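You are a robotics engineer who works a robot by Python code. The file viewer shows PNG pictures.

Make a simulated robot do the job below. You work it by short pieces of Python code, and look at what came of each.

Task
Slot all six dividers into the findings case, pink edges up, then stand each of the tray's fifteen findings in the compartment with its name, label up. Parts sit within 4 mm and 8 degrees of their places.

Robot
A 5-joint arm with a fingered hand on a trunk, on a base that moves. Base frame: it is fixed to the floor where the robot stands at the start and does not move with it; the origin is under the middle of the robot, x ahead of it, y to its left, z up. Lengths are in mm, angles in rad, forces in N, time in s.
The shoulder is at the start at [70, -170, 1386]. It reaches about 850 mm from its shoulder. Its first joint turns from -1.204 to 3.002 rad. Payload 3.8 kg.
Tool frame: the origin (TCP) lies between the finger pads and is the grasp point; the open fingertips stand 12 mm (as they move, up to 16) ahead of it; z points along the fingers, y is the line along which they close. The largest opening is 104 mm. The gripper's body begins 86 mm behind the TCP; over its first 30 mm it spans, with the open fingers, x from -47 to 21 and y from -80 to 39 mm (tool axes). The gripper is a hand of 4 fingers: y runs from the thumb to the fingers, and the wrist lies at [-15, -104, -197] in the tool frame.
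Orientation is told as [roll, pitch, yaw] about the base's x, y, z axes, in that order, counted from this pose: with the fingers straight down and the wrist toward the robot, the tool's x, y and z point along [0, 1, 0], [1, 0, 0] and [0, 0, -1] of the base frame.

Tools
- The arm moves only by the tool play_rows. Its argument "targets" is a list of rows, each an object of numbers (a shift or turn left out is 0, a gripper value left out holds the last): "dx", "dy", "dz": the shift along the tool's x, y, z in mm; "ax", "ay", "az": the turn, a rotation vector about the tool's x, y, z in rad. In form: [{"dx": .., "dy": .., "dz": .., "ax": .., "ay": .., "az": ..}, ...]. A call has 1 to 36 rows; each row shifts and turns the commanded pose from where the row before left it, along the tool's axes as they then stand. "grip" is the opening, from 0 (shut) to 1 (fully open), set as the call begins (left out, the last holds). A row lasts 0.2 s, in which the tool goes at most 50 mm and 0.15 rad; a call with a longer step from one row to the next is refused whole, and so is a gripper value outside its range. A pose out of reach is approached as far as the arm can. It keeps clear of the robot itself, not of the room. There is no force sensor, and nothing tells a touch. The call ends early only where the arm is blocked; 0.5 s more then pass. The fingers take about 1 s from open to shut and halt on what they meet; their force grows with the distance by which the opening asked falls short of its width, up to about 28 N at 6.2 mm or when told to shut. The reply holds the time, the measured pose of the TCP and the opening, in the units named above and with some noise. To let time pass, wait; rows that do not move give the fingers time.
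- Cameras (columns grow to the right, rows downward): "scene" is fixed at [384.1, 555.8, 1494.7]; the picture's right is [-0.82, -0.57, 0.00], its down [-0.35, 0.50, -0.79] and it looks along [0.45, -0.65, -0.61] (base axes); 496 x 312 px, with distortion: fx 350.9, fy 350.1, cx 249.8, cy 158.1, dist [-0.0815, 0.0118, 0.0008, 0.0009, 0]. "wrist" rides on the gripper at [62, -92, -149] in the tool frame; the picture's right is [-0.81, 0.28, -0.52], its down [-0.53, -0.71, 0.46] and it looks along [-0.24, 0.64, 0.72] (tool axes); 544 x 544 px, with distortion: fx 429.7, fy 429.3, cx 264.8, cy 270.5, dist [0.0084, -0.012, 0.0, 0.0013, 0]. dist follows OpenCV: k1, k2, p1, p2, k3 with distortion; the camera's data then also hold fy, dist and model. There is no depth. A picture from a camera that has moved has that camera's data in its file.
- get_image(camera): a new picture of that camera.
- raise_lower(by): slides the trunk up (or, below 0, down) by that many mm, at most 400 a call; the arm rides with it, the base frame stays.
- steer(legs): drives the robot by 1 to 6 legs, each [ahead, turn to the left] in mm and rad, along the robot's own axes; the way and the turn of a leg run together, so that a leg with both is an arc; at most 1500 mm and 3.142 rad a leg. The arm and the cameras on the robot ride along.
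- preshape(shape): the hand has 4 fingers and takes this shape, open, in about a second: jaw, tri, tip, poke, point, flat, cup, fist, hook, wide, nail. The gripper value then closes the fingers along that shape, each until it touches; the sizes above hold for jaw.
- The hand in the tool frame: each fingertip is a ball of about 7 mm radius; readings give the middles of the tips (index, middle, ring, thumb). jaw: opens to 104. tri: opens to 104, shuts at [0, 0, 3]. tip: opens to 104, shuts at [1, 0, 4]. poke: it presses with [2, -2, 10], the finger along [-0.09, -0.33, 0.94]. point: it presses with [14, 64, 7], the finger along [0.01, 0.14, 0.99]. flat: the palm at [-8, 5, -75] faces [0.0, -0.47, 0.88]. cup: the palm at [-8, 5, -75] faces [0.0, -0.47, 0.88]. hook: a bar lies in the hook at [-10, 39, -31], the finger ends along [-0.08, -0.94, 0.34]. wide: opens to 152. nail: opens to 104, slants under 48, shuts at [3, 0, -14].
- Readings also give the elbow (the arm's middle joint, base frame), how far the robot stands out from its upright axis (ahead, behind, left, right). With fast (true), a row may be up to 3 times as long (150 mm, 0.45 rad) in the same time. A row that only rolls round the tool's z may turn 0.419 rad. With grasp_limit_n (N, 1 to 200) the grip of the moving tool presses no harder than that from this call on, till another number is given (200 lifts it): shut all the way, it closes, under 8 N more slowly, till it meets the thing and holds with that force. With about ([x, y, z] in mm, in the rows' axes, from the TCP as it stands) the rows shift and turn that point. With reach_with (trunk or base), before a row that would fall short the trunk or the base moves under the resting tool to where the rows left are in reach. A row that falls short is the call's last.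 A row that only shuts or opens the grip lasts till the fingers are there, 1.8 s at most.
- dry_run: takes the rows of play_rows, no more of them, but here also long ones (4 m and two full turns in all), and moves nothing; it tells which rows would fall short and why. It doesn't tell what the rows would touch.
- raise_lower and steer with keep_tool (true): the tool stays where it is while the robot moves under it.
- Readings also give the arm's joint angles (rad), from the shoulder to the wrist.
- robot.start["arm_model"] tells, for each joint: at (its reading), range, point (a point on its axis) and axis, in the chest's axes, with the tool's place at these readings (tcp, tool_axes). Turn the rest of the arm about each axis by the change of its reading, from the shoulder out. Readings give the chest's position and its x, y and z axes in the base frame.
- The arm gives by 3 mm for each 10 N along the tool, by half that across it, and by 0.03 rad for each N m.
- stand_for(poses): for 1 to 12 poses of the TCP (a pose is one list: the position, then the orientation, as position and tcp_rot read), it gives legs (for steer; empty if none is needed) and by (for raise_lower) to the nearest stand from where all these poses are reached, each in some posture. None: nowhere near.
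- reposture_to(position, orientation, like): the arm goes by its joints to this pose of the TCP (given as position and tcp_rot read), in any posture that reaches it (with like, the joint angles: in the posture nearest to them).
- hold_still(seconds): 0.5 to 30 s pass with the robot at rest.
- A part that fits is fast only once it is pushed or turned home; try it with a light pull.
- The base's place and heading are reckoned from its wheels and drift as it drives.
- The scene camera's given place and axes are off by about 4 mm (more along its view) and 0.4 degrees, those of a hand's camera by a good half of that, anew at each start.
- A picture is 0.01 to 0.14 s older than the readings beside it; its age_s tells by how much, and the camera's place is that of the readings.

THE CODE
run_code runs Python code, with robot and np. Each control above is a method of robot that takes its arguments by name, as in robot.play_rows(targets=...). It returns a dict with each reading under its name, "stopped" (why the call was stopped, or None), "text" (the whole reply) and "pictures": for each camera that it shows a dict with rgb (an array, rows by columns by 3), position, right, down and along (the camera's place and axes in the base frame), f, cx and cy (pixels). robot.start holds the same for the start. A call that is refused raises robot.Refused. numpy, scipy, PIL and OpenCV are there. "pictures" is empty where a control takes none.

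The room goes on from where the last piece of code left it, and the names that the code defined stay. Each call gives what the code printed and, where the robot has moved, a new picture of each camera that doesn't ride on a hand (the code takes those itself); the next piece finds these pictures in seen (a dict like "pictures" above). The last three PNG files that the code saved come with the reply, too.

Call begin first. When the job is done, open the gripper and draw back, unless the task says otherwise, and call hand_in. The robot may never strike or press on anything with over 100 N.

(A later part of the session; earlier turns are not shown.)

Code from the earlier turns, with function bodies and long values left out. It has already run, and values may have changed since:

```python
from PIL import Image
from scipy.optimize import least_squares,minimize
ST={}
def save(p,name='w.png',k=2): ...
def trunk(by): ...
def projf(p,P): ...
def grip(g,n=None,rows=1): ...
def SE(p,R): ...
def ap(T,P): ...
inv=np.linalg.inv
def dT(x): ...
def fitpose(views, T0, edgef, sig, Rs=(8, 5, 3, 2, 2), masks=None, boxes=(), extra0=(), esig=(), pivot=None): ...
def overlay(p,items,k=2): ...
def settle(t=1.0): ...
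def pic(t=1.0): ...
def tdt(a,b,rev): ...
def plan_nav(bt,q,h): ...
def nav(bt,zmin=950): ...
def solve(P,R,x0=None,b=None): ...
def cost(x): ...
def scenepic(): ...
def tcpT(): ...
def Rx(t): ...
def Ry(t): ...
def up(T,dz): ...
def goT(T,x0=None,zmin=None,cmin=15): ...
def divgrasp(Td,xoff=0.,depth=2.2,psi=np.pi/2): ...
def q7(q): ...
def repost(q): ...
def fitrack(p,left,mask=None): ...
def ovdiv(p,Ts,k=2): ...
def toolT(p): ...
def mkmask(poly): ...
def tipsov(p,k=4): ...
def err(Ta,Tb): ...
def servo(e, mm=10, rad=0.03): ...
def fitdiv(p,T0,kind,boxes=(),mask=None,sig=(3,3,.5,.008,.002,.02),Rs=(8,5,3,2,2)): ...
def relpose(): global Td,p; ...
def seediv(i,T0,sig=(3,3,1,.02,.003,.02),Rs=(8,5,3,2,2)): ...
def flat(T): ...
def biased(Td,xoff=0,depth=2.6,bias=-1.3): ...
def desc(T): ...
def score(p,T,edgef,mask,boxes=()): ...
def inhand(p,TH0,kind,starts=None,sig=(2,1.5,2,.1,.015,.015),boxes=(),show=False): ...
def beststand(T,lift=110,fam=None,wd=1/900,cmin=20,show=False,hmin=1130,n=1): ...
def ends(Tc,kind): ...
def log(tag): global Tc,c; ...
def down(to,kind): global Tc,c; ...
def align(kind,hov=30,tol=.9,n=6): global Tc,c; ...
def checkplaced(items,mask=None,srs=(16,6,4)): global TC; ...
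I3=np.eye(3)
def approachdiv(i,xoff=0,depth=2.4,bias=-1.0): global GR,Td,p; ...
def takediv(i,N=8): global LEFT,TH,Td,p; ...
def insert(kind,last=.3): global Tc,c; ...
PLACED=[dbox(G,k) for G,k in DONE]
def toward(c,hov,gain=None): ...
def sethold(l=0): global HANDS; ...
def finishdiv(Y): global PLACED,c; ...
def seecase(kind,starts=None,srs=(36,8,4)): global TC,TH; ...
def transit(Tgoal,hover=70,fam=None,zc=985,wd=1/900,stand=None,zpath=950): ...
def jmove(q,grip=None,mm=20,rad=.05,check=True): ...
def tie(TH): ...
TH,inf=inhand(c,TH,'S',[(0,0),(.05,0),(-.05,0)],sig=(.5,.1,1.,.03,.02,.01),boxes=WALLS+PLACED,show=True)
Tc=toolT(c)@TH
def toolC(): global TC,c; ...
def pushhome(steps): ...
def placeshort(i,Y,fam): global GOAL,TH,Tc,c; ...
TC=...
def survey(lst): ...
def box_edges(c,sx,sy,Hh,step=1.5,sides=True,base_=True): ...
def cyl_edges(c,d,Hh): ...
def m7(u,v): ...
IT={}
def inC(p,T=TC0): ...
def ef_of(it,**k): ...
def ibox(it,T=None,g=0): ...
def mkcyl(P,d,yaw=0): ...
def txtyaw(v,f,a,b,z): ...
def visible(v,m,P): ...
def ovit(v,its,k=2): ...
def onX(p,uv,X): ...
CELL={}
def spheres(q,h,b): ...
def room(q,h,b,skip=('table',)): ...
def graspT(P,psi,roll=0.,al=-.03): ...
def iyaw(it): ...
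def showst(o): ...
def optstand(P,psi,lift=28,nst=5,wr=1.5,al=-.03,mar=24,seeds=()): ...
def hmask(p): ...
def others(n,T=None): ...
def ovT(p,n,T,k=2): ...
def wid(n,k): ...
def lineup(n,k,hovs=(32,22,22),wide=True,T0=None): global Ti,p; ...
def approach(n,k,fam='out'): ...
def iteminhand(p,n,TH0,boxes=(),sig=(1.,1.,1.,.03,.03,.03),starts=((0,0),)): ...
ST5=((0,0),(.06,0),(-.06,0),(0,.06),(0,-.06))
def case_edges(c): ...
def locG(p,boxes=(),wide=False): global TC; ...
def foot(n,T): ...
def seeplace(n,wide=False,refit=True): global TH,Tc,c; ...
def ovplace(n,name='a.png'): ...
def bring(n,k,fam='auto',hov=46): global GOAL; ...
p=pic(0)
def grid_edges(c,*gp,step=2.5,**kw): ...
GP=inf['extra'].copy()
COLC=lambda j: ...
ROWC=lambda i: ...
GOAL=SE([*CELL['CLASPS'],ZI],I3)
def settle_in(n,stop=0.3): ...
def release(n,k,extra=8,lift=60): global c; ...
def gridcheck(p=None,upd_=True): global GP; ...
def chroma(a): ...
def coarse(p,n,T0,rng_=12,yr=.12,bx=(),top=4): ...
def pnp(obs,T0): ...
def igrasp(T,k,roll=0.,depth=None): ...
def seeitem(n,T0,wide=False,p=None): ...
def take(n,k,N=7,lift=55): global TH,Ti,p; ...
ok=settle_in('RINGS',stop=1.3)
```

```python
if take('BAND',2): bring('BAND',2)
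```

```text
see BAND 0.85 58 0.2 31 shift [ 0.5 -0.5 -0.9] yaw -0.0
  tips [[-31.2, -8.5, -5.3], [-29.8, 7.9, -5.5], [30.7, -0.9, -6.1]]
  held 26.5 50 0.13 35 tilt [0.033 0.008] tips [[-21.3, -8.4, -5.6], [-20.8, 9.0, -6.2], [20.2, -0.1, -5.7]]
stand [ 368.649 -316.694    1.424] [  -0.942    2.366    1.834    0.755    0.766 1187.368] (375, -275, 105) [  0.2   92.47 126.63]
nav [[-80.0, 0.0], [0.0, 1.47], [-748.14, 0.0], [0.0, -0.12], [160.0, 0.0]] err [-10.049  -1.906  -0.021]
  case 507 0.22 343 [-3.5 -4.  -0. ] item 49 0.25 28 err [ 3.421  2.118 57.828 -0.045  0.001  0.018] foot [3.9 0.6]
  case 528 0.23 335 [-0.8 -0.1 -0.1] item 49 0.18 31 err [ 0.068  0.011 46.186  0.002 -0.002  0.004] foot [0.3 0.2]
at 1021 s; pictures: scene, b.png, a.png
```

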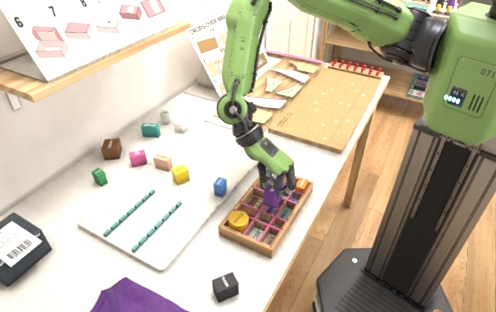

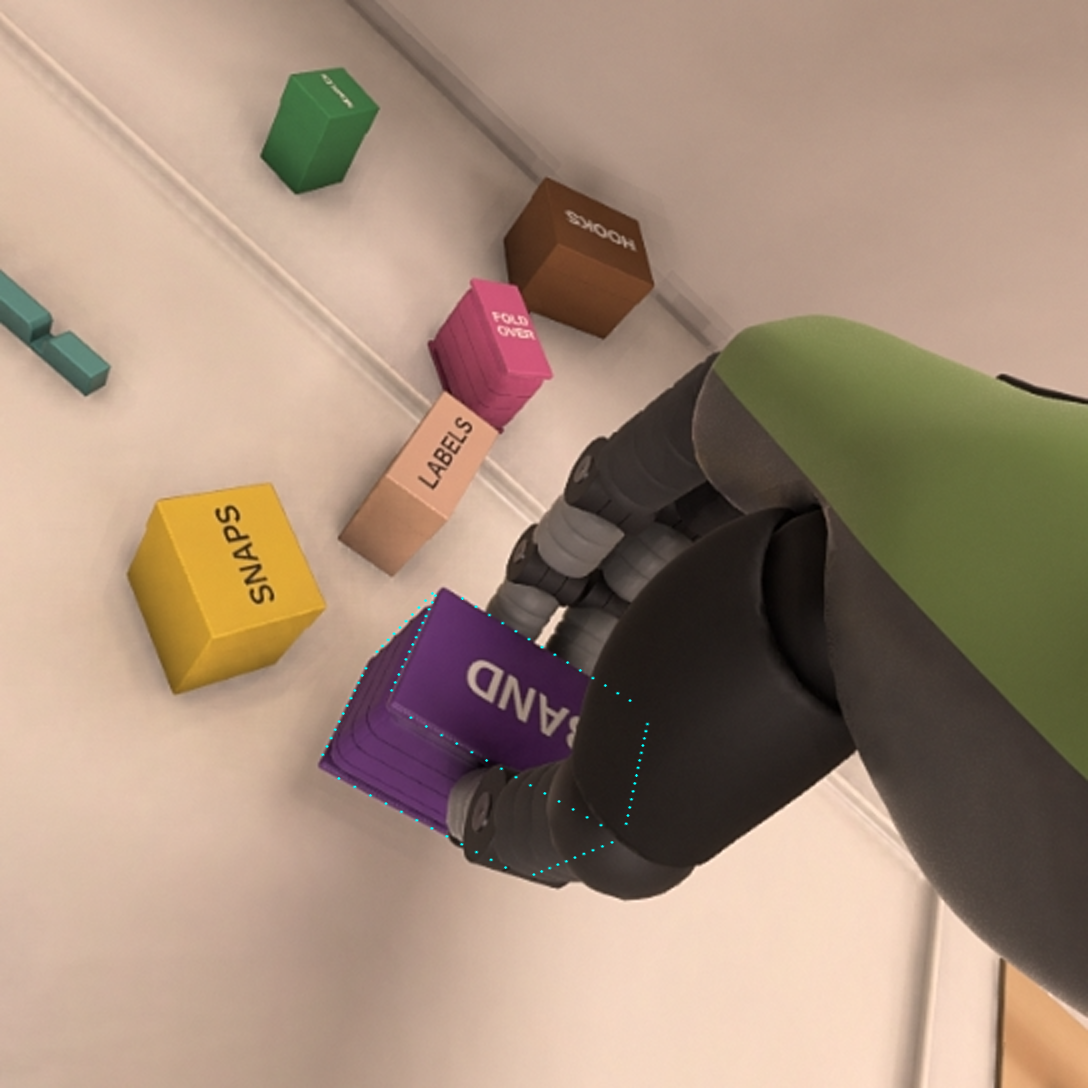

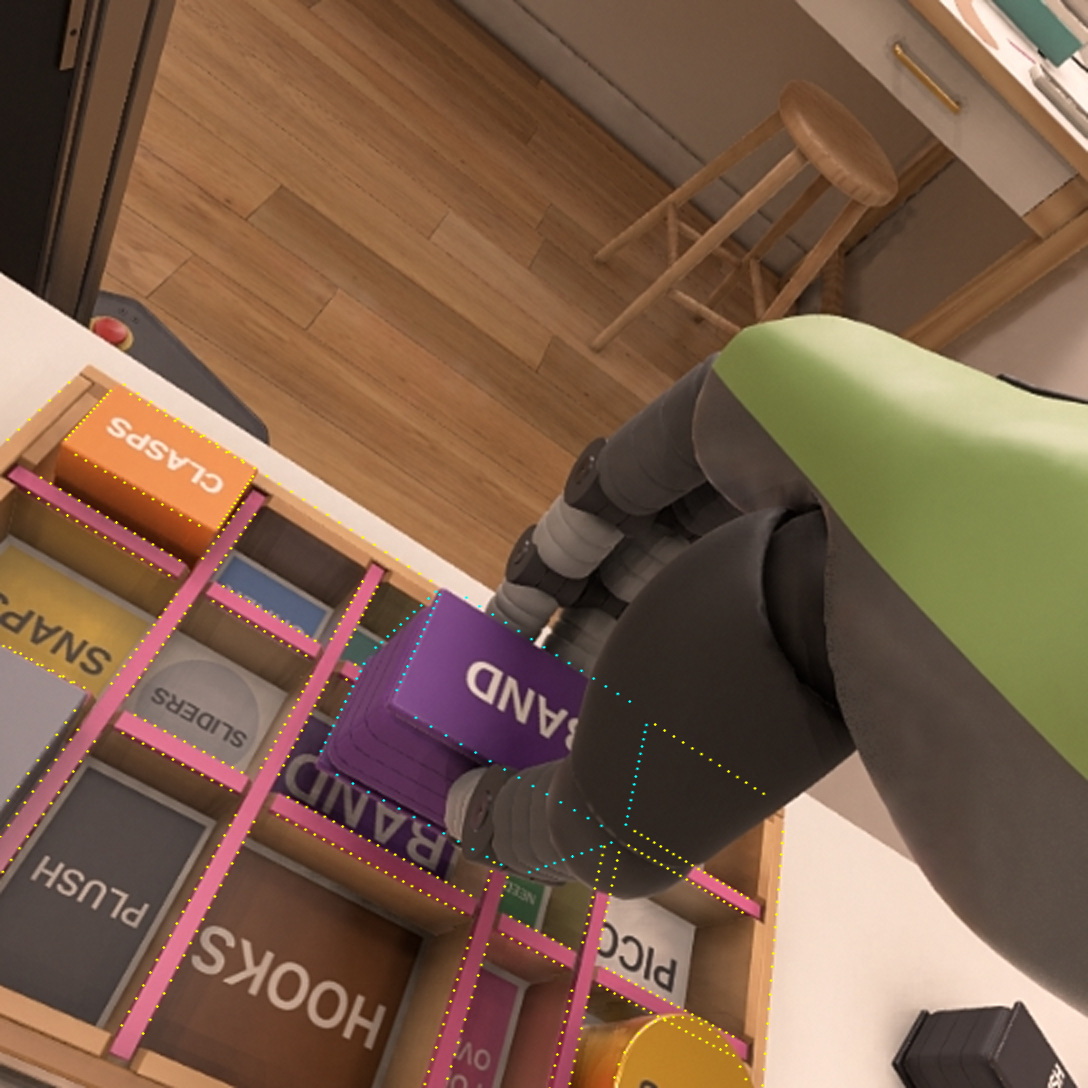

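```python
ok=settle_in('BAND',stop=1.3)
print(ok)
if ok:
    release('BAND',2)
```

```text
case 529 0.22 338 [ 0.  -0.  -0.1] item 49 0.19 32 err [-0.004  0.069 46.096  0.002 -0.003  0.005] foot [0.3 0.2]
  case 516 0.24 304 [-0.3 -0.   0.7] item 45 0.14 32 err [-0.937 -0.101 29.646  0.001  0.026  0.013] foot [2.4 0.3]
  case 502 0.23 304 [-0.6  0.8  1.2] item 45 0.12 31 err [-0.01   0.357 29.645 -0.006  0.003  0.007] foot [0.3 0.2]
  case 487 0.26 267 [ 1.2 -1.5  0.2]  err [-0.826  0.193 23.759 -0.004 -0.001  0.008] foot [1.  0.2]
  case 502 0.27 252 [0.4 1.  1.6]  err [-4.712  0.322 13.028 -0.006 -0.001  0.01 ] foot [4.9 0.2]
resists
False
at 1030 s; pictures: scene, a.png
```

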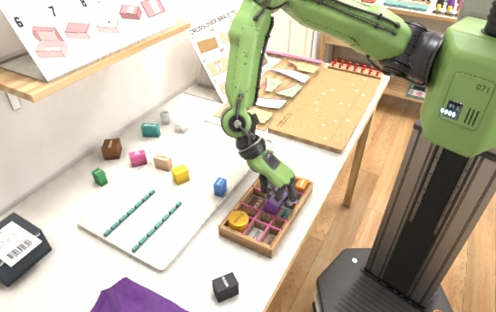

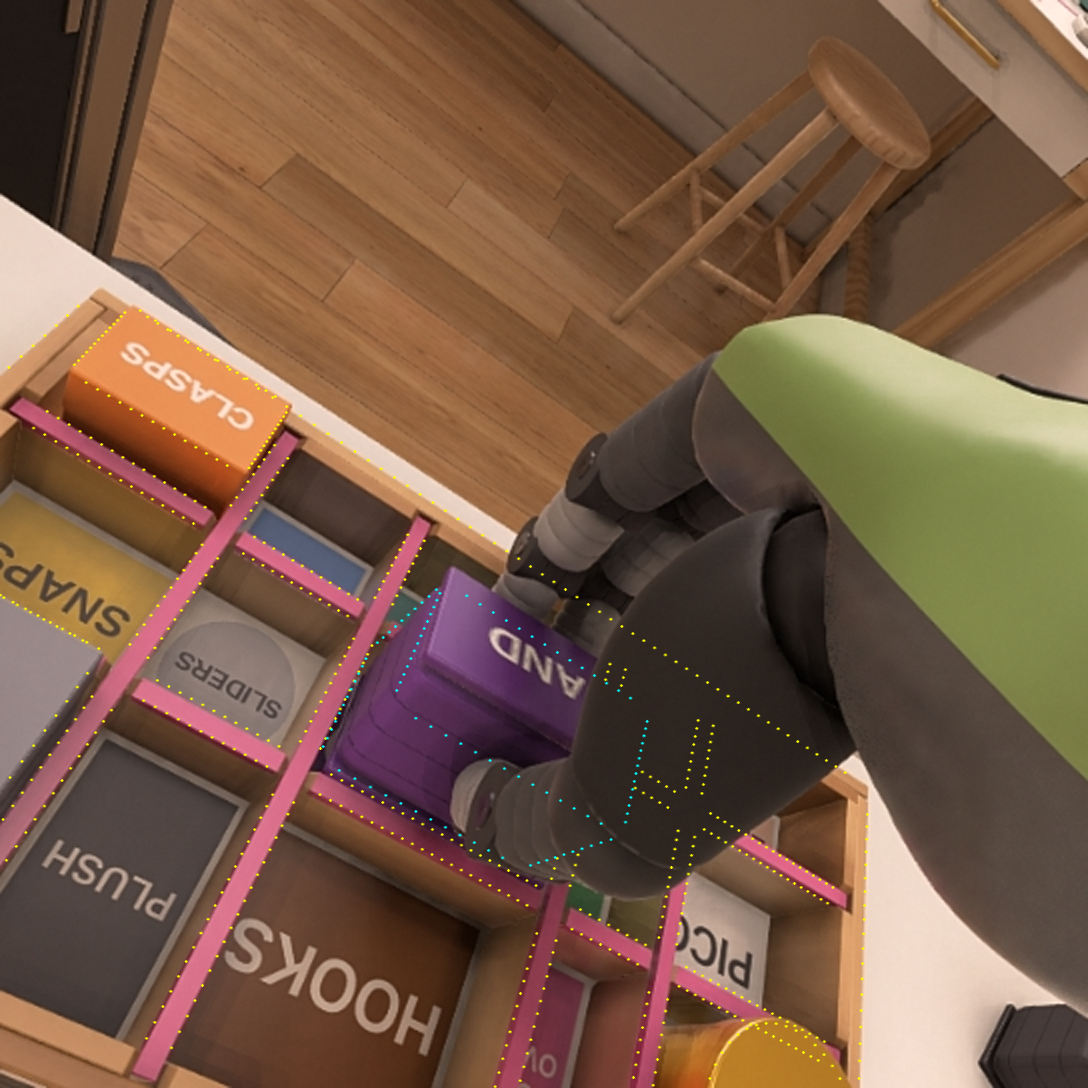

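```python
import inspect
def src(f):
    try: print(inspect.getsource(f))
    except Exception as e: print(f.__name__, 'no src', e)
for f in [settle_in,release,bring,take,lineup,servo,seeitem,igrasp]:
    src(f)
print(ST['text'] if 'text' in ST else ST)
print(IT['BAND'])
print(CELL['BAND'] if 'BAND' in CELL else CELL)
```

```text
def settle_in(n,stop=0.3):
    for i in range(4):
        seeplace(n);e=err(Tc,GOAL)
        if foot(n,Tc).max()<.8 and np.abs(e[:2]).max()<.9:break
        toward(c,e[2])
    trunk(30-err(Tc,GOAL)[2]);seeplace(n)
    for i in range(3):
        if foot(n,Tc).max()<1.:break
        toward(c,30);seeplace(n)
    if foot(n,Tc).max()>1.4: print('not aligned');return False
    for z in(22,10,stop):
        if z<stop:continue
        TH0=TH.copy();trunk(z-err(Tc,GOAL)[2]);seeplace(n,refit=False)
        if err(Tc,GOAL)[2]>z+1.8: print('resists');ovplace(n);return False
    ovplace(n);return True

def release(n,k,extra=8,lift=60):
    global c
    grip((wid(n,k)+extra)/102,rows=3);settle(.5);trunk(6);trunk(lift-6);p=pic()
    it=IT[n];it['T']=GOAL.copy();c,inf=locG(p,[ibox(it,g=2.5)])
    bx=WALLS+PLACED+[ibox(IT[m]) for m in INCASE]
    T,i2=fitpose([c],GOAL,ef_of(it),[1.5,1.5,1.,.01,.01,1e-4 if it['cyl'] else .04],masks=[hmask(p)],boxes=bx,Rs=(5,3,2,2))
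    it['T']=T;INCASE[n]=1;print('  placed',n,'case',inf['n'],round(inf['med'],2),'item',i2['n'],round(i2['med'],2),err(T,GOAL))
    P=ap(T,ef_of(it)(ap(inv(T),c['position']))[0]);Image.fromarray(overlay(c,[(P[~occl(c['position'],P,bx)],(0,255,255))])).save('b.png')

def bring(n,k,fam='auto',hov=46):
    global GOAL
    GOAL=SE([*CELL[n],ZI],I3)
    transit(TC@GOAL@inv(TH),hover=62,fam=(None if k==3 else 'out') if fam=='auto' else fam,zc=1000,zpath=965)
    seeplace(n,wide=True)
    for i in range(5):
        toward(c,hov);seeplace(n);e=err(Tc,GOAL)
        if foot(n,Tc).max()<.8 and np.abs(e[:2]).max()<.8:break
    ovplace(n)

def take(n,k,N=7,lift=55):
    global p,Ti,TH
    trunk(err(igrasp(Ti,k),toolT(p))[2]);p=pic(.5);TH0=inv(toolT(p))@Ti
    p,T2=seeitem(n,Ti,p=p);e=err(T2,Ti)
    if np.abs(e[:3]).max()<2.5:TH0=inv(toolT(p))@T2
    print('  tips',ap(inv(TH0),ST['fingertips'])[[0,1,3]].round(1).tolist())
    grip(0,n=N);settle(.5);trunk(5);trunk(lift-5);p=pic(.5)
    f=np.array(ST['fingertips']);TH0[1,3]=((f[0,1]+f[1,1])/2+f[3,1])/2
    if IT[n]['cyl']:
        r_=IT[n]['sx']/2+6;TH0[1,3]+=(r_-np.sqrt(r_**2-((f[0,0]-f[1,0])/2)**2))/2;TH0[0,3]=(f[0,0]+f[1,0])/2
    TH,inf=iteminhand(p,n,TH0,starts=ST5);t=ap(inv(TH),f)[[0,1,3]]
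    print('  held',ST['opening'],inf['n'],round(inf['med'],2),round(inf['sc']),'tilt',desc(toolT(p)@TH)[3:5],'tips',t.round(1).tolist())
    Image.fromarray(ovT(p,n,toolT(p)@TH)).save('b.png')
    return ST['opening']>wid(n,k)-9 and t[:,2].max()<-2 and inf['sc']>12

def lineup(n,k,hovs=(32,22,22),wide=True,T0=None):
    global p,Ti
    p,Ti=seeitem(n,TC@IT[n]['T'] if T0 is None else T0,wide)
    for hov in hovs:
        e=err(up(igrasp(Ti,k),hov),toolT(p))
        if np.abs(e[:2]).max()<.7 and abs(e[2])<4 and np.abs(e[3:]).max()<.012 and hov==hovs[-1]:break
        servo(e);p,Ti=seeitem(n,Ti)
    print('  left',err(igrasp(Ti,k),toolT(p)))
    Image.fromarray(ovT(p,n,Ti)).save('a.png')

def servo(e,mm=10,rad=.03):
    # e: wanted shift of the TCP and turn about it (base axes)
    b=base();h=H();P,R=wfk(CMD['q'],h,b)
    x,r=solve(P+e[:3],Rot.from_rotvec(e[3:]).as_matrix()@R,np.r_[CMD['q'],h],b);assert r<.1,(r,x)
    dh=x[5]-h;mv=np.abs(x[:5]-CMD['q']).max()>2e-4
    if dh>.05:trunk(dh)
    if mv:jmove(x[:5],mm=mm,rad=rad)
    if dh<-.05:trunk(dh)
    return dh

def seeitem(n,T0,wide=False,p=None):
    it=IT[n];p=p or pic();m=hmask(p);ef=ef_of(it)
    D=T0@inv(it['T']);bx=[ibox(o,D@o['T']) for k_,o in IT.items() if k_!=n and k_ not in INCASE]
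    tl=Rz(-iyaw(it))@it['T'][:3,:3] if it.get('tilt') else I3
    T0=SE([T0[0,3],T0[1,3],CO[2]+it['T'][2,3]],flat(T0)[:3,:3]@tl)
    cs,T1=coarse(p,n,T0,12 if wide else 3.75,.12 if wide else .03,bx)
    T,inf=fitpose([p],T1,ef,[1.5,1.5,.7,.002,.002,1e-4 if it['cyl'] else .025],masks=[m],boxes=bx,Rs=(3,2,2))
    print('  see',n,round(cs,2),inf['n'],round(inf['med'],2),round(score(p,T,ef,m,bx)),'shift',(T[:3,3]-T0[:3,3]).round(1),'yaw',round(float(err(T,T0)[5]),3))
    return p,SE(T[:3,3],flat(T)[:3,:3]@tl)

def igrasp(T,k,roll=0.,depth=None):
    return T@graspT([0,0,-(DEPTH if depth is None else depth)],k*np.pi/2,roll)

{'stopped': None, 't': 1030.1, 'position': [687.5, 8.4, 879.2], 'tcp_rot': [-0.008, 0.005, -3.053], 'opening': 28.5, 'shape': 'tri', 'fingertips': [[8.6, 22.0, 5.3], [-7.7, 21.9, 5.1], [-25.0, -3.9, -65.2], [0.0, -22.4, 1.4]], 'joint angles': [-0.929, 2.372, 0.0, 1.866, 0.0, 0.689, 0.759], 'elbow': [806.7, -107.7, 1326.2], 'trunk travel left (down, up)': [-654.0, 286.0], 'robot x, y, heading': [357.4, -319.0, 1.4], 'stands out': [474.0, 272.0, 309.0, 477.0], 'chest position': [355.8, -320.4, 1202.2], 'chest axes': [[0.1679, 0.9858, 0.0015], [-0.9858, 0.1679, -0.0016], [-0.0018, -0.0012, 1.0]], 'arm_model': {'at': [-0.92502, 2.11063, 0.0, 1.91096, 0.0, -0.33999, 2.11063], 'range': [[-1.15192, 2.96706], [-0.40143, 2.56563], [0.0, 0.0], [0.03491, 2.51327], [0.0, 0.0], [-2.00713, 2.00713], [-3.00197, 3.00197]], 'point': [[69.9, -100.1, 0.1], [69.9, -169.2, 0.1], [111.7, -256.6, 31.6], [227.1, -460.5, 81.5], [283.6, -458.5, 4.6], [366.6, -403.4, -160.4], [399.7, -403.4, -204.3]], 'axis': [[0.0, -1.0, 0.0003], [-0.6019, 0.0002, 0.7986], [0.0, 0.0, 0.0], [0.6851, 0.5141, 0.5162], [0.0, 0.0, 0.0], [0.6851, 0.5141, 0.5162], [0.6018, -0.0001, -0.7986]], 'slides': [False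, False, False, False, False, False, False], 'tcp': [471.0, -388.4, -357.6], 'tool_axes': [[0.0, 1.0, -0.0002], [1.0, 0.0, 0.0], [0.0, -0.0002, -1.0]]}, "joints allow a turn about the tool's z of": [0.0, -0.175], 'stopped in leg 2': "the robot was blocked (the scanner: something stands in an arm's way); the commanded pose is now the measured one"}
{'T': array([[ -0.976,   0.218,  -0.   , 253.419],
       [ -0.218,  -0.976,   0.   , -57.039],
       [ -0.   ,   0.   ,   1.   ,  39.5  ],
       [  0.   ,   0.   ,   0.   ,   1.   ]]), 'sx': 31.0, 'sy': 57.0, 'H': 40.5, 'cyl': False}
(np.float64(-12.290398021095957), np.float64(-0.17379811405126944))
at 1030 s; pictures: none, as the robot has not moved
```

```python
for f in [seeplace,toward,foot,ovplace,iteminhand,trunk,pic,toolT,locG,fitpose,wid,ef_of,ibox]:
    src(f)
print(ST5)
print(desc(TH),desc(Tc),desc(GOAL))
p=pic(.5);save(p,'a.png')
```

```text
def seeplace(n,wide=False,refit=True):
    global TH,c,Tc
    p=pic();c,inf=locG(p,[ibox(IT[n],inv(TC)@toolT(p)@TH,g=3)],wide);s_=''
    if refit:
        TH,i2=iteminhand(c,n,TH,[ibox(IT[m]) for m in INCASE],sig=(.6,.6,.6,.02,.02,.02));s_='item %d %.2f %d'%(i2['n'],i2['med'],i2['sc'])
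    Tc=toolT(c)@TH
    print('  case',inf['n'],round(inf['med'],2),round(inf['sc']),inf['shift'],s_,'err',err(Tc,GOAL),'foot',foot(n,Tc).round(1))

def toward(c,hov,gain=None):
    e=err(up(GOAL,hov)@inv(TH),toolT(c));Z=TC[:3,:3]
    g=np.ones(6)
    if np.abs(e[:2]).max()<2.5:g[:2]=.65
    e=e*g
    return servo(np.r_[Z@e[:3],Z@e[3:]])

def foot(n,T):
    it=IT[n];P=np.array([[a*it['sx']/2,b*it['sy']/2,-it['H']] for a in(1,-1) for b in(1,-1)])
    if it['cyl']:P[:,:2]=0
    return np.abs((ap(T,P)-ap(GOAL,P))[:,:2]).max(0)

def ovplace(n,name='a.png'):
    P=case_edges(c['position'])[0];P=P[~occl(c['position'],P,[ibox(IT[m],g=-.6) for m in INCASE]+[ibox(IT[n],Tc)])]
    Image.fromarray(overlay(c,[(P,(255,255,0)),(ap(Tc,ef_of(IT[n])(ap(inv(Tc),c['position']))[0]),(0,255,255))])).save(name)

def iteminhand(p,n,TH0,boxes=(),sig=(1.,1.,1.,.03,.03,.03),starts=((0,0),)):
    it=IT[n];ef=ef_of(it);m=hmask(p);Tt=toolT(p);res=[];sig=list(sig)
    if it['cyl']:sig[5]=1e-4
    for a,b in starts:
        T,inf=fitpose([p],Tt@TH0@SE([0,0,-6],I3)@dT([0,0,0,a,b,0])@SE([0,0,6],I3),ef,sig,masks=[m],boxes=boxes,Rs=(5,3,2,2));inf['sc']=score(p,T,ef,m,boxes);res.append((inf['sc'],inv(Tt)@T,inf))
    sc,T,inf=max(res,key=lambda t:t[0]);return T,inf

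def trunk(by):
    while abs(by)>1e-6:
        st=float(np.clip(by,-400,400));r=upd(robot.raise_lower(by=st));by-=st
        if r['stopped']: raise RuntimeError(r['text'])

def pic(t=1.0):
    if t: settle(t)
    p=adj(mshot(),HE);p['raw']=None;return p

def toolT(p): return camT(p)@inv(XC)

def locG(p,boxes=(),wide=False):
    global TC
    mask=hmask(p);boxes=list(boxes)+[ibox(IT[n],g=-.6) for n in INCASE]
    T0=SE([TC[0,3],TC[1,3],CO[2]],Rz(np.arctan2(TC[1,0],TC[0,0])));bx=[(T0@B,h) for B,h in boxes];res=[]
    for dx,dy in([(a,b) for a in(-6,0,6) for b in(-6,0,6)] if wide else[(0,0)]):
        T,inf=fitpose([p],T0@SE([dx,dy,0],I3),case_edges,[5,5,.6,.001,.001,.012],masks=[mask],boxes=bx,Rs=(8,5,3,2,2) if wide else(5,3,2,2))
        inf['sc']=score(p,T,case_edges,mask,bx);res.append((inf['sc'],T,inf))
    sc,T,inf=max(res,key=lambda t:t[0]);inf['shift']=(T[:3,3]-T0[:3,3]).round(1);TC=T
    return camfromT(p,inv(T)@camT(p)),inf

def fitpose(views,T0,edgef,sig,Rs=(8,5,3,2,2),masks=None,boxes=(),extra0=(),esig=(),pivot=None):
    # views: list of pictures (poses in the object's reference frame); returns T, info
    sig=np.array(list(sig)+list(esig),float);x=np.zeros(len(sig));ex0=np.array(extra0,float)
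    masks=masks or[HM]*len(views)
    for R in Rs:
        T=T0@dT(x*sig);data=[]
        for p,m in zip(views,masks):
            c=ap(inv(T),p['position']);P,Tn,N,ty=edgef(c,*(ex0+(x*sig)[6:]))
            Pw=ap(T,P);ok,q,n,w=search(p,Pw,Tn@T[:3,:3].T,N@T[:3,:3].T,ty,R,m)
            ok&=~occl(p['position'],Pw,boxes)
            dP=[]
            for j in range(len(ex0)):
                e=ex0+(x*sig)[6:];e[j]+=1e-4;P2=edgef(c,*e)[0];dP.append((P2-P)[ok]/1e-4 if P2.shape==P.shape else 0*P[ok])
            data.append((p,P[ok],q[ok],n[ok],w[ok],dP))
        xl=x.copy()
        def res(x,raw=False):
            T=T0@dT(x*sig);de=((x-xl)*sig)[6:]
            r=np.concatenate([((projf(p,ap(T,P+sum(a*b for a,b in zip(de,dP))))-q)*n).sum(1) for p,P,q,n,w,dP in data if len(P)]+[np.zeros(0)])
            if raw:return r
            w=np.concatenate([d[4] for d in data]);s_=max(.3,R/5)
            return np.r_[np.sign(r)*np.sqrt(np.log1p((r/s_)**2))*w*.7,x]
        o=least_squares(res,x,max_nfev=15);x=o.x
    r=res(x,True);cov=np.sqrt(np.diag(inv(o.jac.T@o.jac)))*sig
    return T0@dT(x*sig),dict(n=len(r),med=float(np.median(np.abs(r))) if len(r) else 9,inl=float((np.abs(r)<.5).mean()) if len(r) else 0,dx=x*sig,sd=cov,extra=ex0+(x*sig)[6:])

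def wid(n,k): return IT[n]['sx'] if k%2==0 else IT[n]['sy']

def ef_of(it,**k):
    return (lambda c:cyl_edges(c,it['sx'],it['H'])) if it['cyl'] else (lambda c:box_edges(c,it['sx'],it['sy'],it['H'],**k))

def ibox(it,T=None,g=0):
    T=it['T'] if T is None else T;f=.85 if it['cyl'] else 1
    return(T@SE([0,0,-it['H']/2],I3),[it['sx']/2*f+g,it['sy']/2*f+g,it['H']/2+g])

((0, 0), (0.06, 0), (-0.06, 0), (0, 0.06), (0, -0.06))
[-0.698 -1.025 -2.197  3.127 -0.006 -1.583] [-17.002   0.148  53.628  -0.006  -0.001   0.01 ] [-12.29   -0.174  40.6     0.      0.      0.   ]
at 1031 s; pictures: scene, a.png
```

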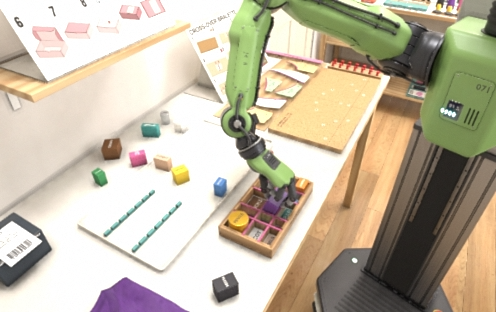

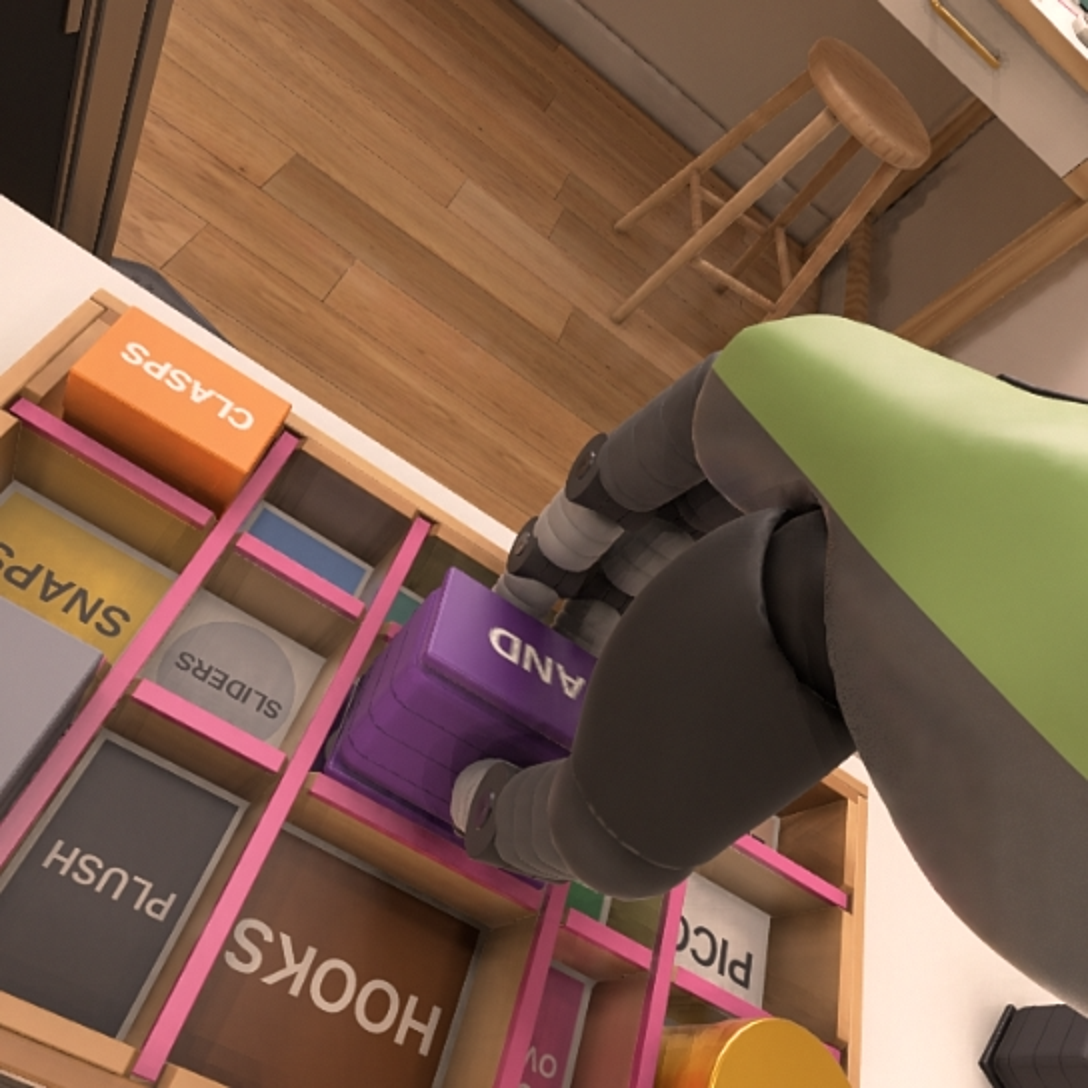

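```python
n='BAND'
c,inf=locG(p,[ibox(IT[n],inv(TC)@toolT(p)@TH,g=8)])
it=IT[n];ef=ef_of(it);m=hmask(p);res=[]
for dz in (0,4,8,12,15):
  for dx in (-3,0,3):
    for b_ in (-.1,0,.1):
        T0=SE([CELL[n][0]+dx,CELL[n][1],53.6+dz],I3)@dT([0,0,0,0,b_,0])
        T,i2=fitpose([c],T0,ef,[2,2,2,.05,.05,.03],masks=[m],boxes=[],Rs=(5,3,2,2))
        res.append((score(c,T,ef,m,[]),i2['n'],i2['med'],T))
res.sort(key=lambda t:-t[0])
for r_ in res[:6]:print(round(r_[0],1),r_[1],round(r_[2],2),desc(r_[3]))
T=res[0][3]
print('tool',desc(toolT(c)),'tips',ap(toolT(c),ST['fingertips']).round(1))
im=overlay(c,[(ap(T,ef(ap(inv(T),c['position']))[0]),(0,255,255))])
Image.fromarray(im).crop((280,500,680,940)).resize((1000,1100),Image.LANCZOS).save('a.png')
Image.fromarray(p['rgb']).crop((140,250,340,470)).resize((1000,1100),Image.LANCZOS).save('b.png')
```

```text
31.1 54 0.14 [-10.197  -2.046  54.365   0.038  -0.047  -0.009]
30.3 53 0.14 [-11.527  -1.593  52.767   0.034  -0.07   -0.009]
27.1 59 0.18 [-9.845 -2.249 53.922  0.047 -0.112 -0.02 ]
23.7 43 0.11 [-8.481 -0.336 61.432 -0.049  0.085  0.024]
23.5 46 0.19 [-9.521  0.588 57.729 -0.055  0.095  0.025]
23.0 39 0.11 [-9.705 -0.318 61.409 -0.05   0.05   0.021]
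tool [-18.122  -0.589  51.34   -3.134   0.009  -1.573] tips [[-40.1  -9.1  45.8]
 [-40.    7.2  46.1]
 [-14.6  23.8 116.8]
 [  4.3  -0.6  50.1]]
at 1031 s; pictures: a.png, b.png
```

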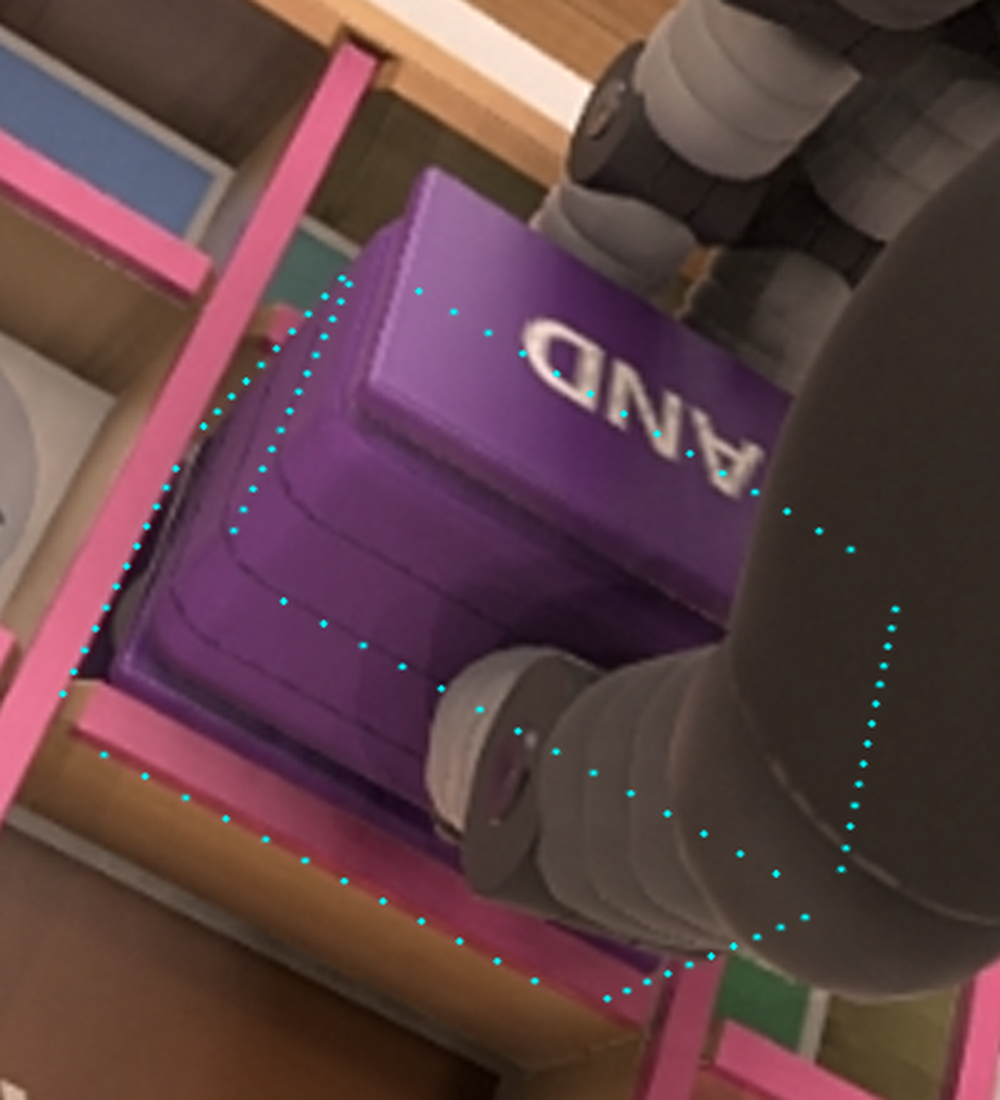

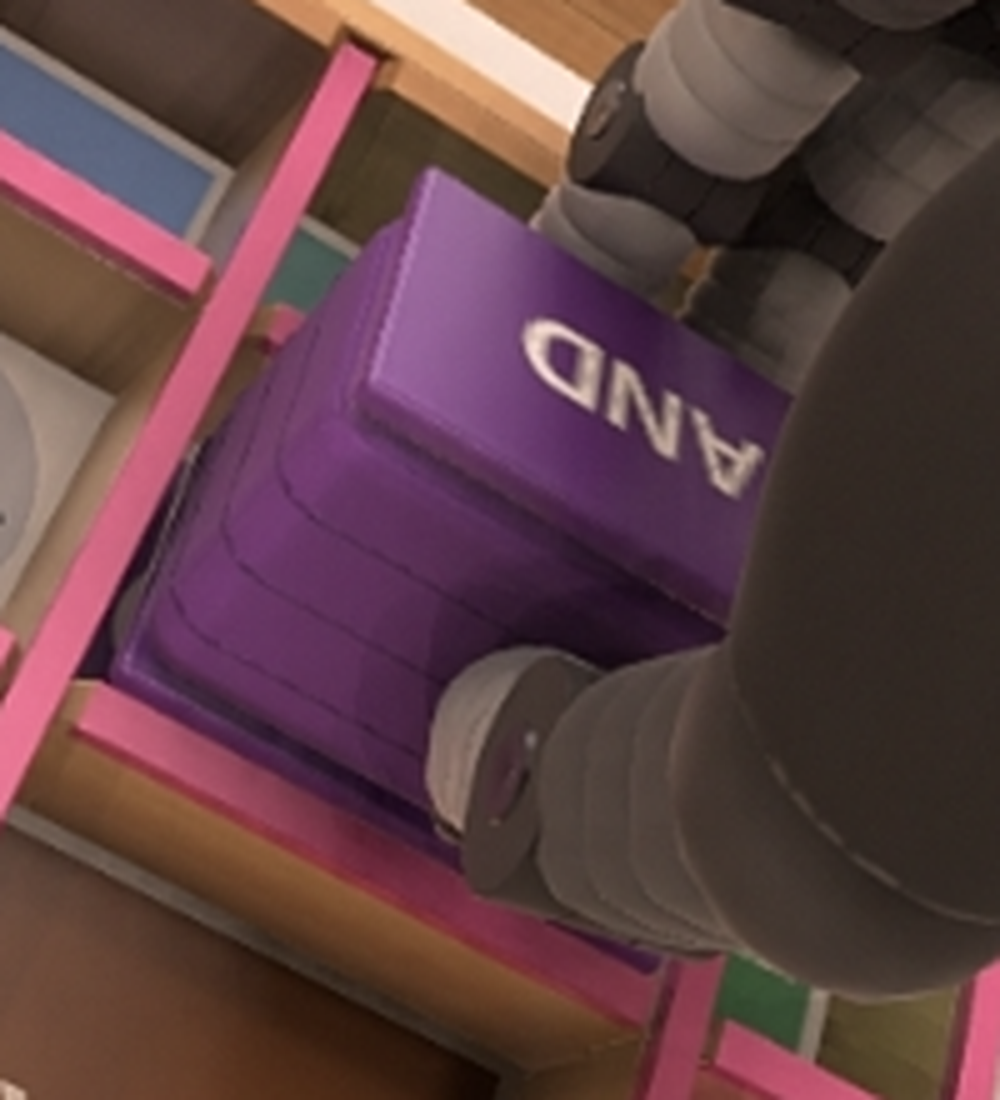

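```python
def rayz(c,uv,z):
    o=least_squares(lambda x:projf(c,np.array([[x[0],x[1],z]]))[0]-np.array(uv),[0,0]);return np.r_[o.x,z]
uv={'A':(428,168),'B':(368,385),'C':(113,668),'D':(662,965)}
uv={k:np.array([140+(v[0]+.5)/5-.5,250+(v[1]+.5)/5-.5]) for k,v in uv.items()}
print('cam',c['position'])
for k,v in uv.items():
    print(k,[rayz(c,v,z).round(1).tolist() for z in ((60,64,68) if k in 'AB' else (22,26,30))])
print(GP);print(CELL)
for B,h in PLACED:print(desc(B),h)
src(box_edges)
```

```text
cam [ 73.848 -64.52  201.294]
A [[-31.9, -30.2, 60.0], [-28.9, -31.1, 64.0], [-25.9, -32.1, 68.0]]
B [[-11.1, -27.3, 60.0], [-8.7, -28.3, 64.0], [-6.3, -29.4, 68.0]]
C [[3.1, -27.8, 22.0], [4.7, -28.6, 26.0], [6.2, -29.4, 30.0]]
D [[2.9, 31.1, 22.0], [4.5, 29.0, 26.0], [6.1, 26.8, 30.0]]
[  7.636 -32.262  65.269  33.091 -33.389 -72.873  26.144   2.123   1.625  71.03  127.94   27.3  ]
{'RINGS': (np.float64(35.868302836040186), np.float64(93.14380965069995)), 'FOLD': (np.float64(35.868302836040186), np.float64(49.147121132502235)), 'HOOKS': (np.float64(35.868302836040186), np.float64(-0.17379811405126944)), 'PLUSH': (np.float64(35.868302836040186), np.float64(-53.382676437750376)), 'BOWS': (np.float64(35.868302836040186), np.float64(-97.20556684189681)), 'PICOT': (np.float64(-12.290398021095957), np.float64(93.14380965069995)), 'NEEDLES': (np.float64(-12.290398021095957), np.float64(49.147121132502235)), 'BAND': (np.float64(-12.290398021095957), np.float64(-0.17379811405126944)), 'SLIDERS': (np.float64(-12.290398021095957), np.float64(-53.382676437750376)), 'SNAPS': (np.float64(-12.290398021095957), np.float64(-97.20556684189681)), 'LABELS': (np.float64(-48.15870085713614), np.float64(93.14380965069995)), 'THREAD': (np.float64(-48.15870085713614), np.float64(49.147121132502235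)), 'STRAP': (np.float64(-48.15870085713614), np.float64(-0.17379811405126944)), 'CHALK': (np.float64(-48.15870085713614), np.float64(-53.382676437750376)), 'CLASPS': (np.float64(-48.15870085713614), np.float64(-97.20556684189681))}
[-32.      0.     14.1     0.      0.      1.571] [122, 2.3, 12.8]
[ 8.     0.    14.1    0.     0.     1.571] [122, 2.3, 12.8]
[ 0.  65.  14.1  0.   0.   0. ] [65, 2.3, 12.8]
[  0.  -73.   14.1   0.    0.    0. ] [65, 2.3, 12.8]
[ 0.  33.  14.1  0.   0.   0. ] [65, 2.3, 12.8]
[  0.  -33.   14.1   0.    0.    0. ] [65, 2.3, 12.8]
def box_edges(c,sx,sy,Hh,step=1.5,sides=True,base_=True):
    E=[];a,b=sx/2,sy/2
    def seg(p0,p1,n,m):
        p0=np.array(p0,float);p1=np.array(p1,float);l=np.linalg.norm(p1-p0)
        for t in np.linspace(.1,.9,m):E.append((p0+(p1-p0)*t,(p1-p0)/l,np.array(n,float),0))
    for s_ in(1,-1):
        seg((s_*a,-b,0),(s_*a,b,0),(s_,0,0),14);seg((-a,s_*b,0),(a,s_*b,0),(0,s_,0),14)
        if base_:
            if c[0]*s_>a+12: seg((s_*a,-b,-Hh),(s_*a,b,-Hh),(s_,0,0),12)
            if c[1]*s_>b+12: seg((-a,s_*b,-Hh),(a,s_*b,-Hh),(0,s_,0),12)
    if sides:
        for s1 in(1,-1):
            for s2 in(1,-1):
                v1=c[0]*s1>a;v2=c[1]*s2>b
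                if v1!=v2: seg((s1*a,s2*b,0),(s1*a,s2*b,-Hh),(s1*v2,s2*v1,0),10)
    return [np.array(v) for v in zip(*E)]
at 1031 s; pictures: none, as the robot has not moved
```

```python
trunk(12);trunk(12);trunk(25)
p=pic();c,inf=locG(p,[ibox(IT[n],inv(TC)@toolT(p)@TH,g=10)])
print(inf['n'],inf['med'],ST['opening'],ST['fingertips'])
res=[]
Tt=toolT(c)
for dz in (0,4,8,12):
    for b_ in (-.4,-.3,-.2,-.1,0,.1):
        T0=up(Tt@TH,dz)@SE([0,0,-8],I3)@dT([0,0,0,0,b_,0])@SE([0,0,8],I3)
        T,i2=fitpose([c],T0,ef,[2,2,2,.05,.05,.03],masks=[hmask(p)],boxes=[],Rs=(5,3,2,2))
        res.append((score(c,T,ef,hmask(p),[]),i2['n'],i2['med'],T))
res.sort(key=lambda t:-t[0])
for r_ in res[:6]:print(round(r_[0],1),r_[1],round(r_[2],2),desc(r_[3]))
T=res[0][3]
print('tool',desc(toolT(c)),'tips',ap(inv(T)@toolT(c),ST['fingertips']).round(1))
Image.fromarray(overlay(c,[(ap(T,ef(ap(inv(T),c['position']))[0]),(0,255,255))])).save('a.png')
```

```text
446 0.2551945444188643 26.8 [[8.4, 19.0, 4.4], [-7.8, 18.8, 3.9], [-25.0, -3.9, -65.2], [0.1, -24.4, 2.5]]
34.0 54 0.21 [-13.848   1.213  97.942  -0.02   -0.19   -0.003]
31.7 46 0.17 [-14.677   1.27   97.824  -0.022  -0.119  -0.001]
30.3 56 0.26 [-15.651   1.347  97.289  -0.011  -0.249  -0.009]
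29.7 45 0.19 [-12.7    -0.689 105.08   -0.01   -0.146   0.003]
29.7 58 0.33 [-13.721   0.402 100.925  -0.011  -0.233  -0.016]
29.6 44 0.12 [-13.27    0.554 100.736  -0.018  -0.11   -0.   ]
tool [-12.997  -0.747  96.037  -3.138   0.01   -1.576] tips [[-19.  -10.2  -3.1]
 [-18.7   6.   -2.2]
 [ 16.5  21.1  62. ]
 [ 24.   -1.9  -9.1]]
at 1034 s; pictures: scene, a.png
```

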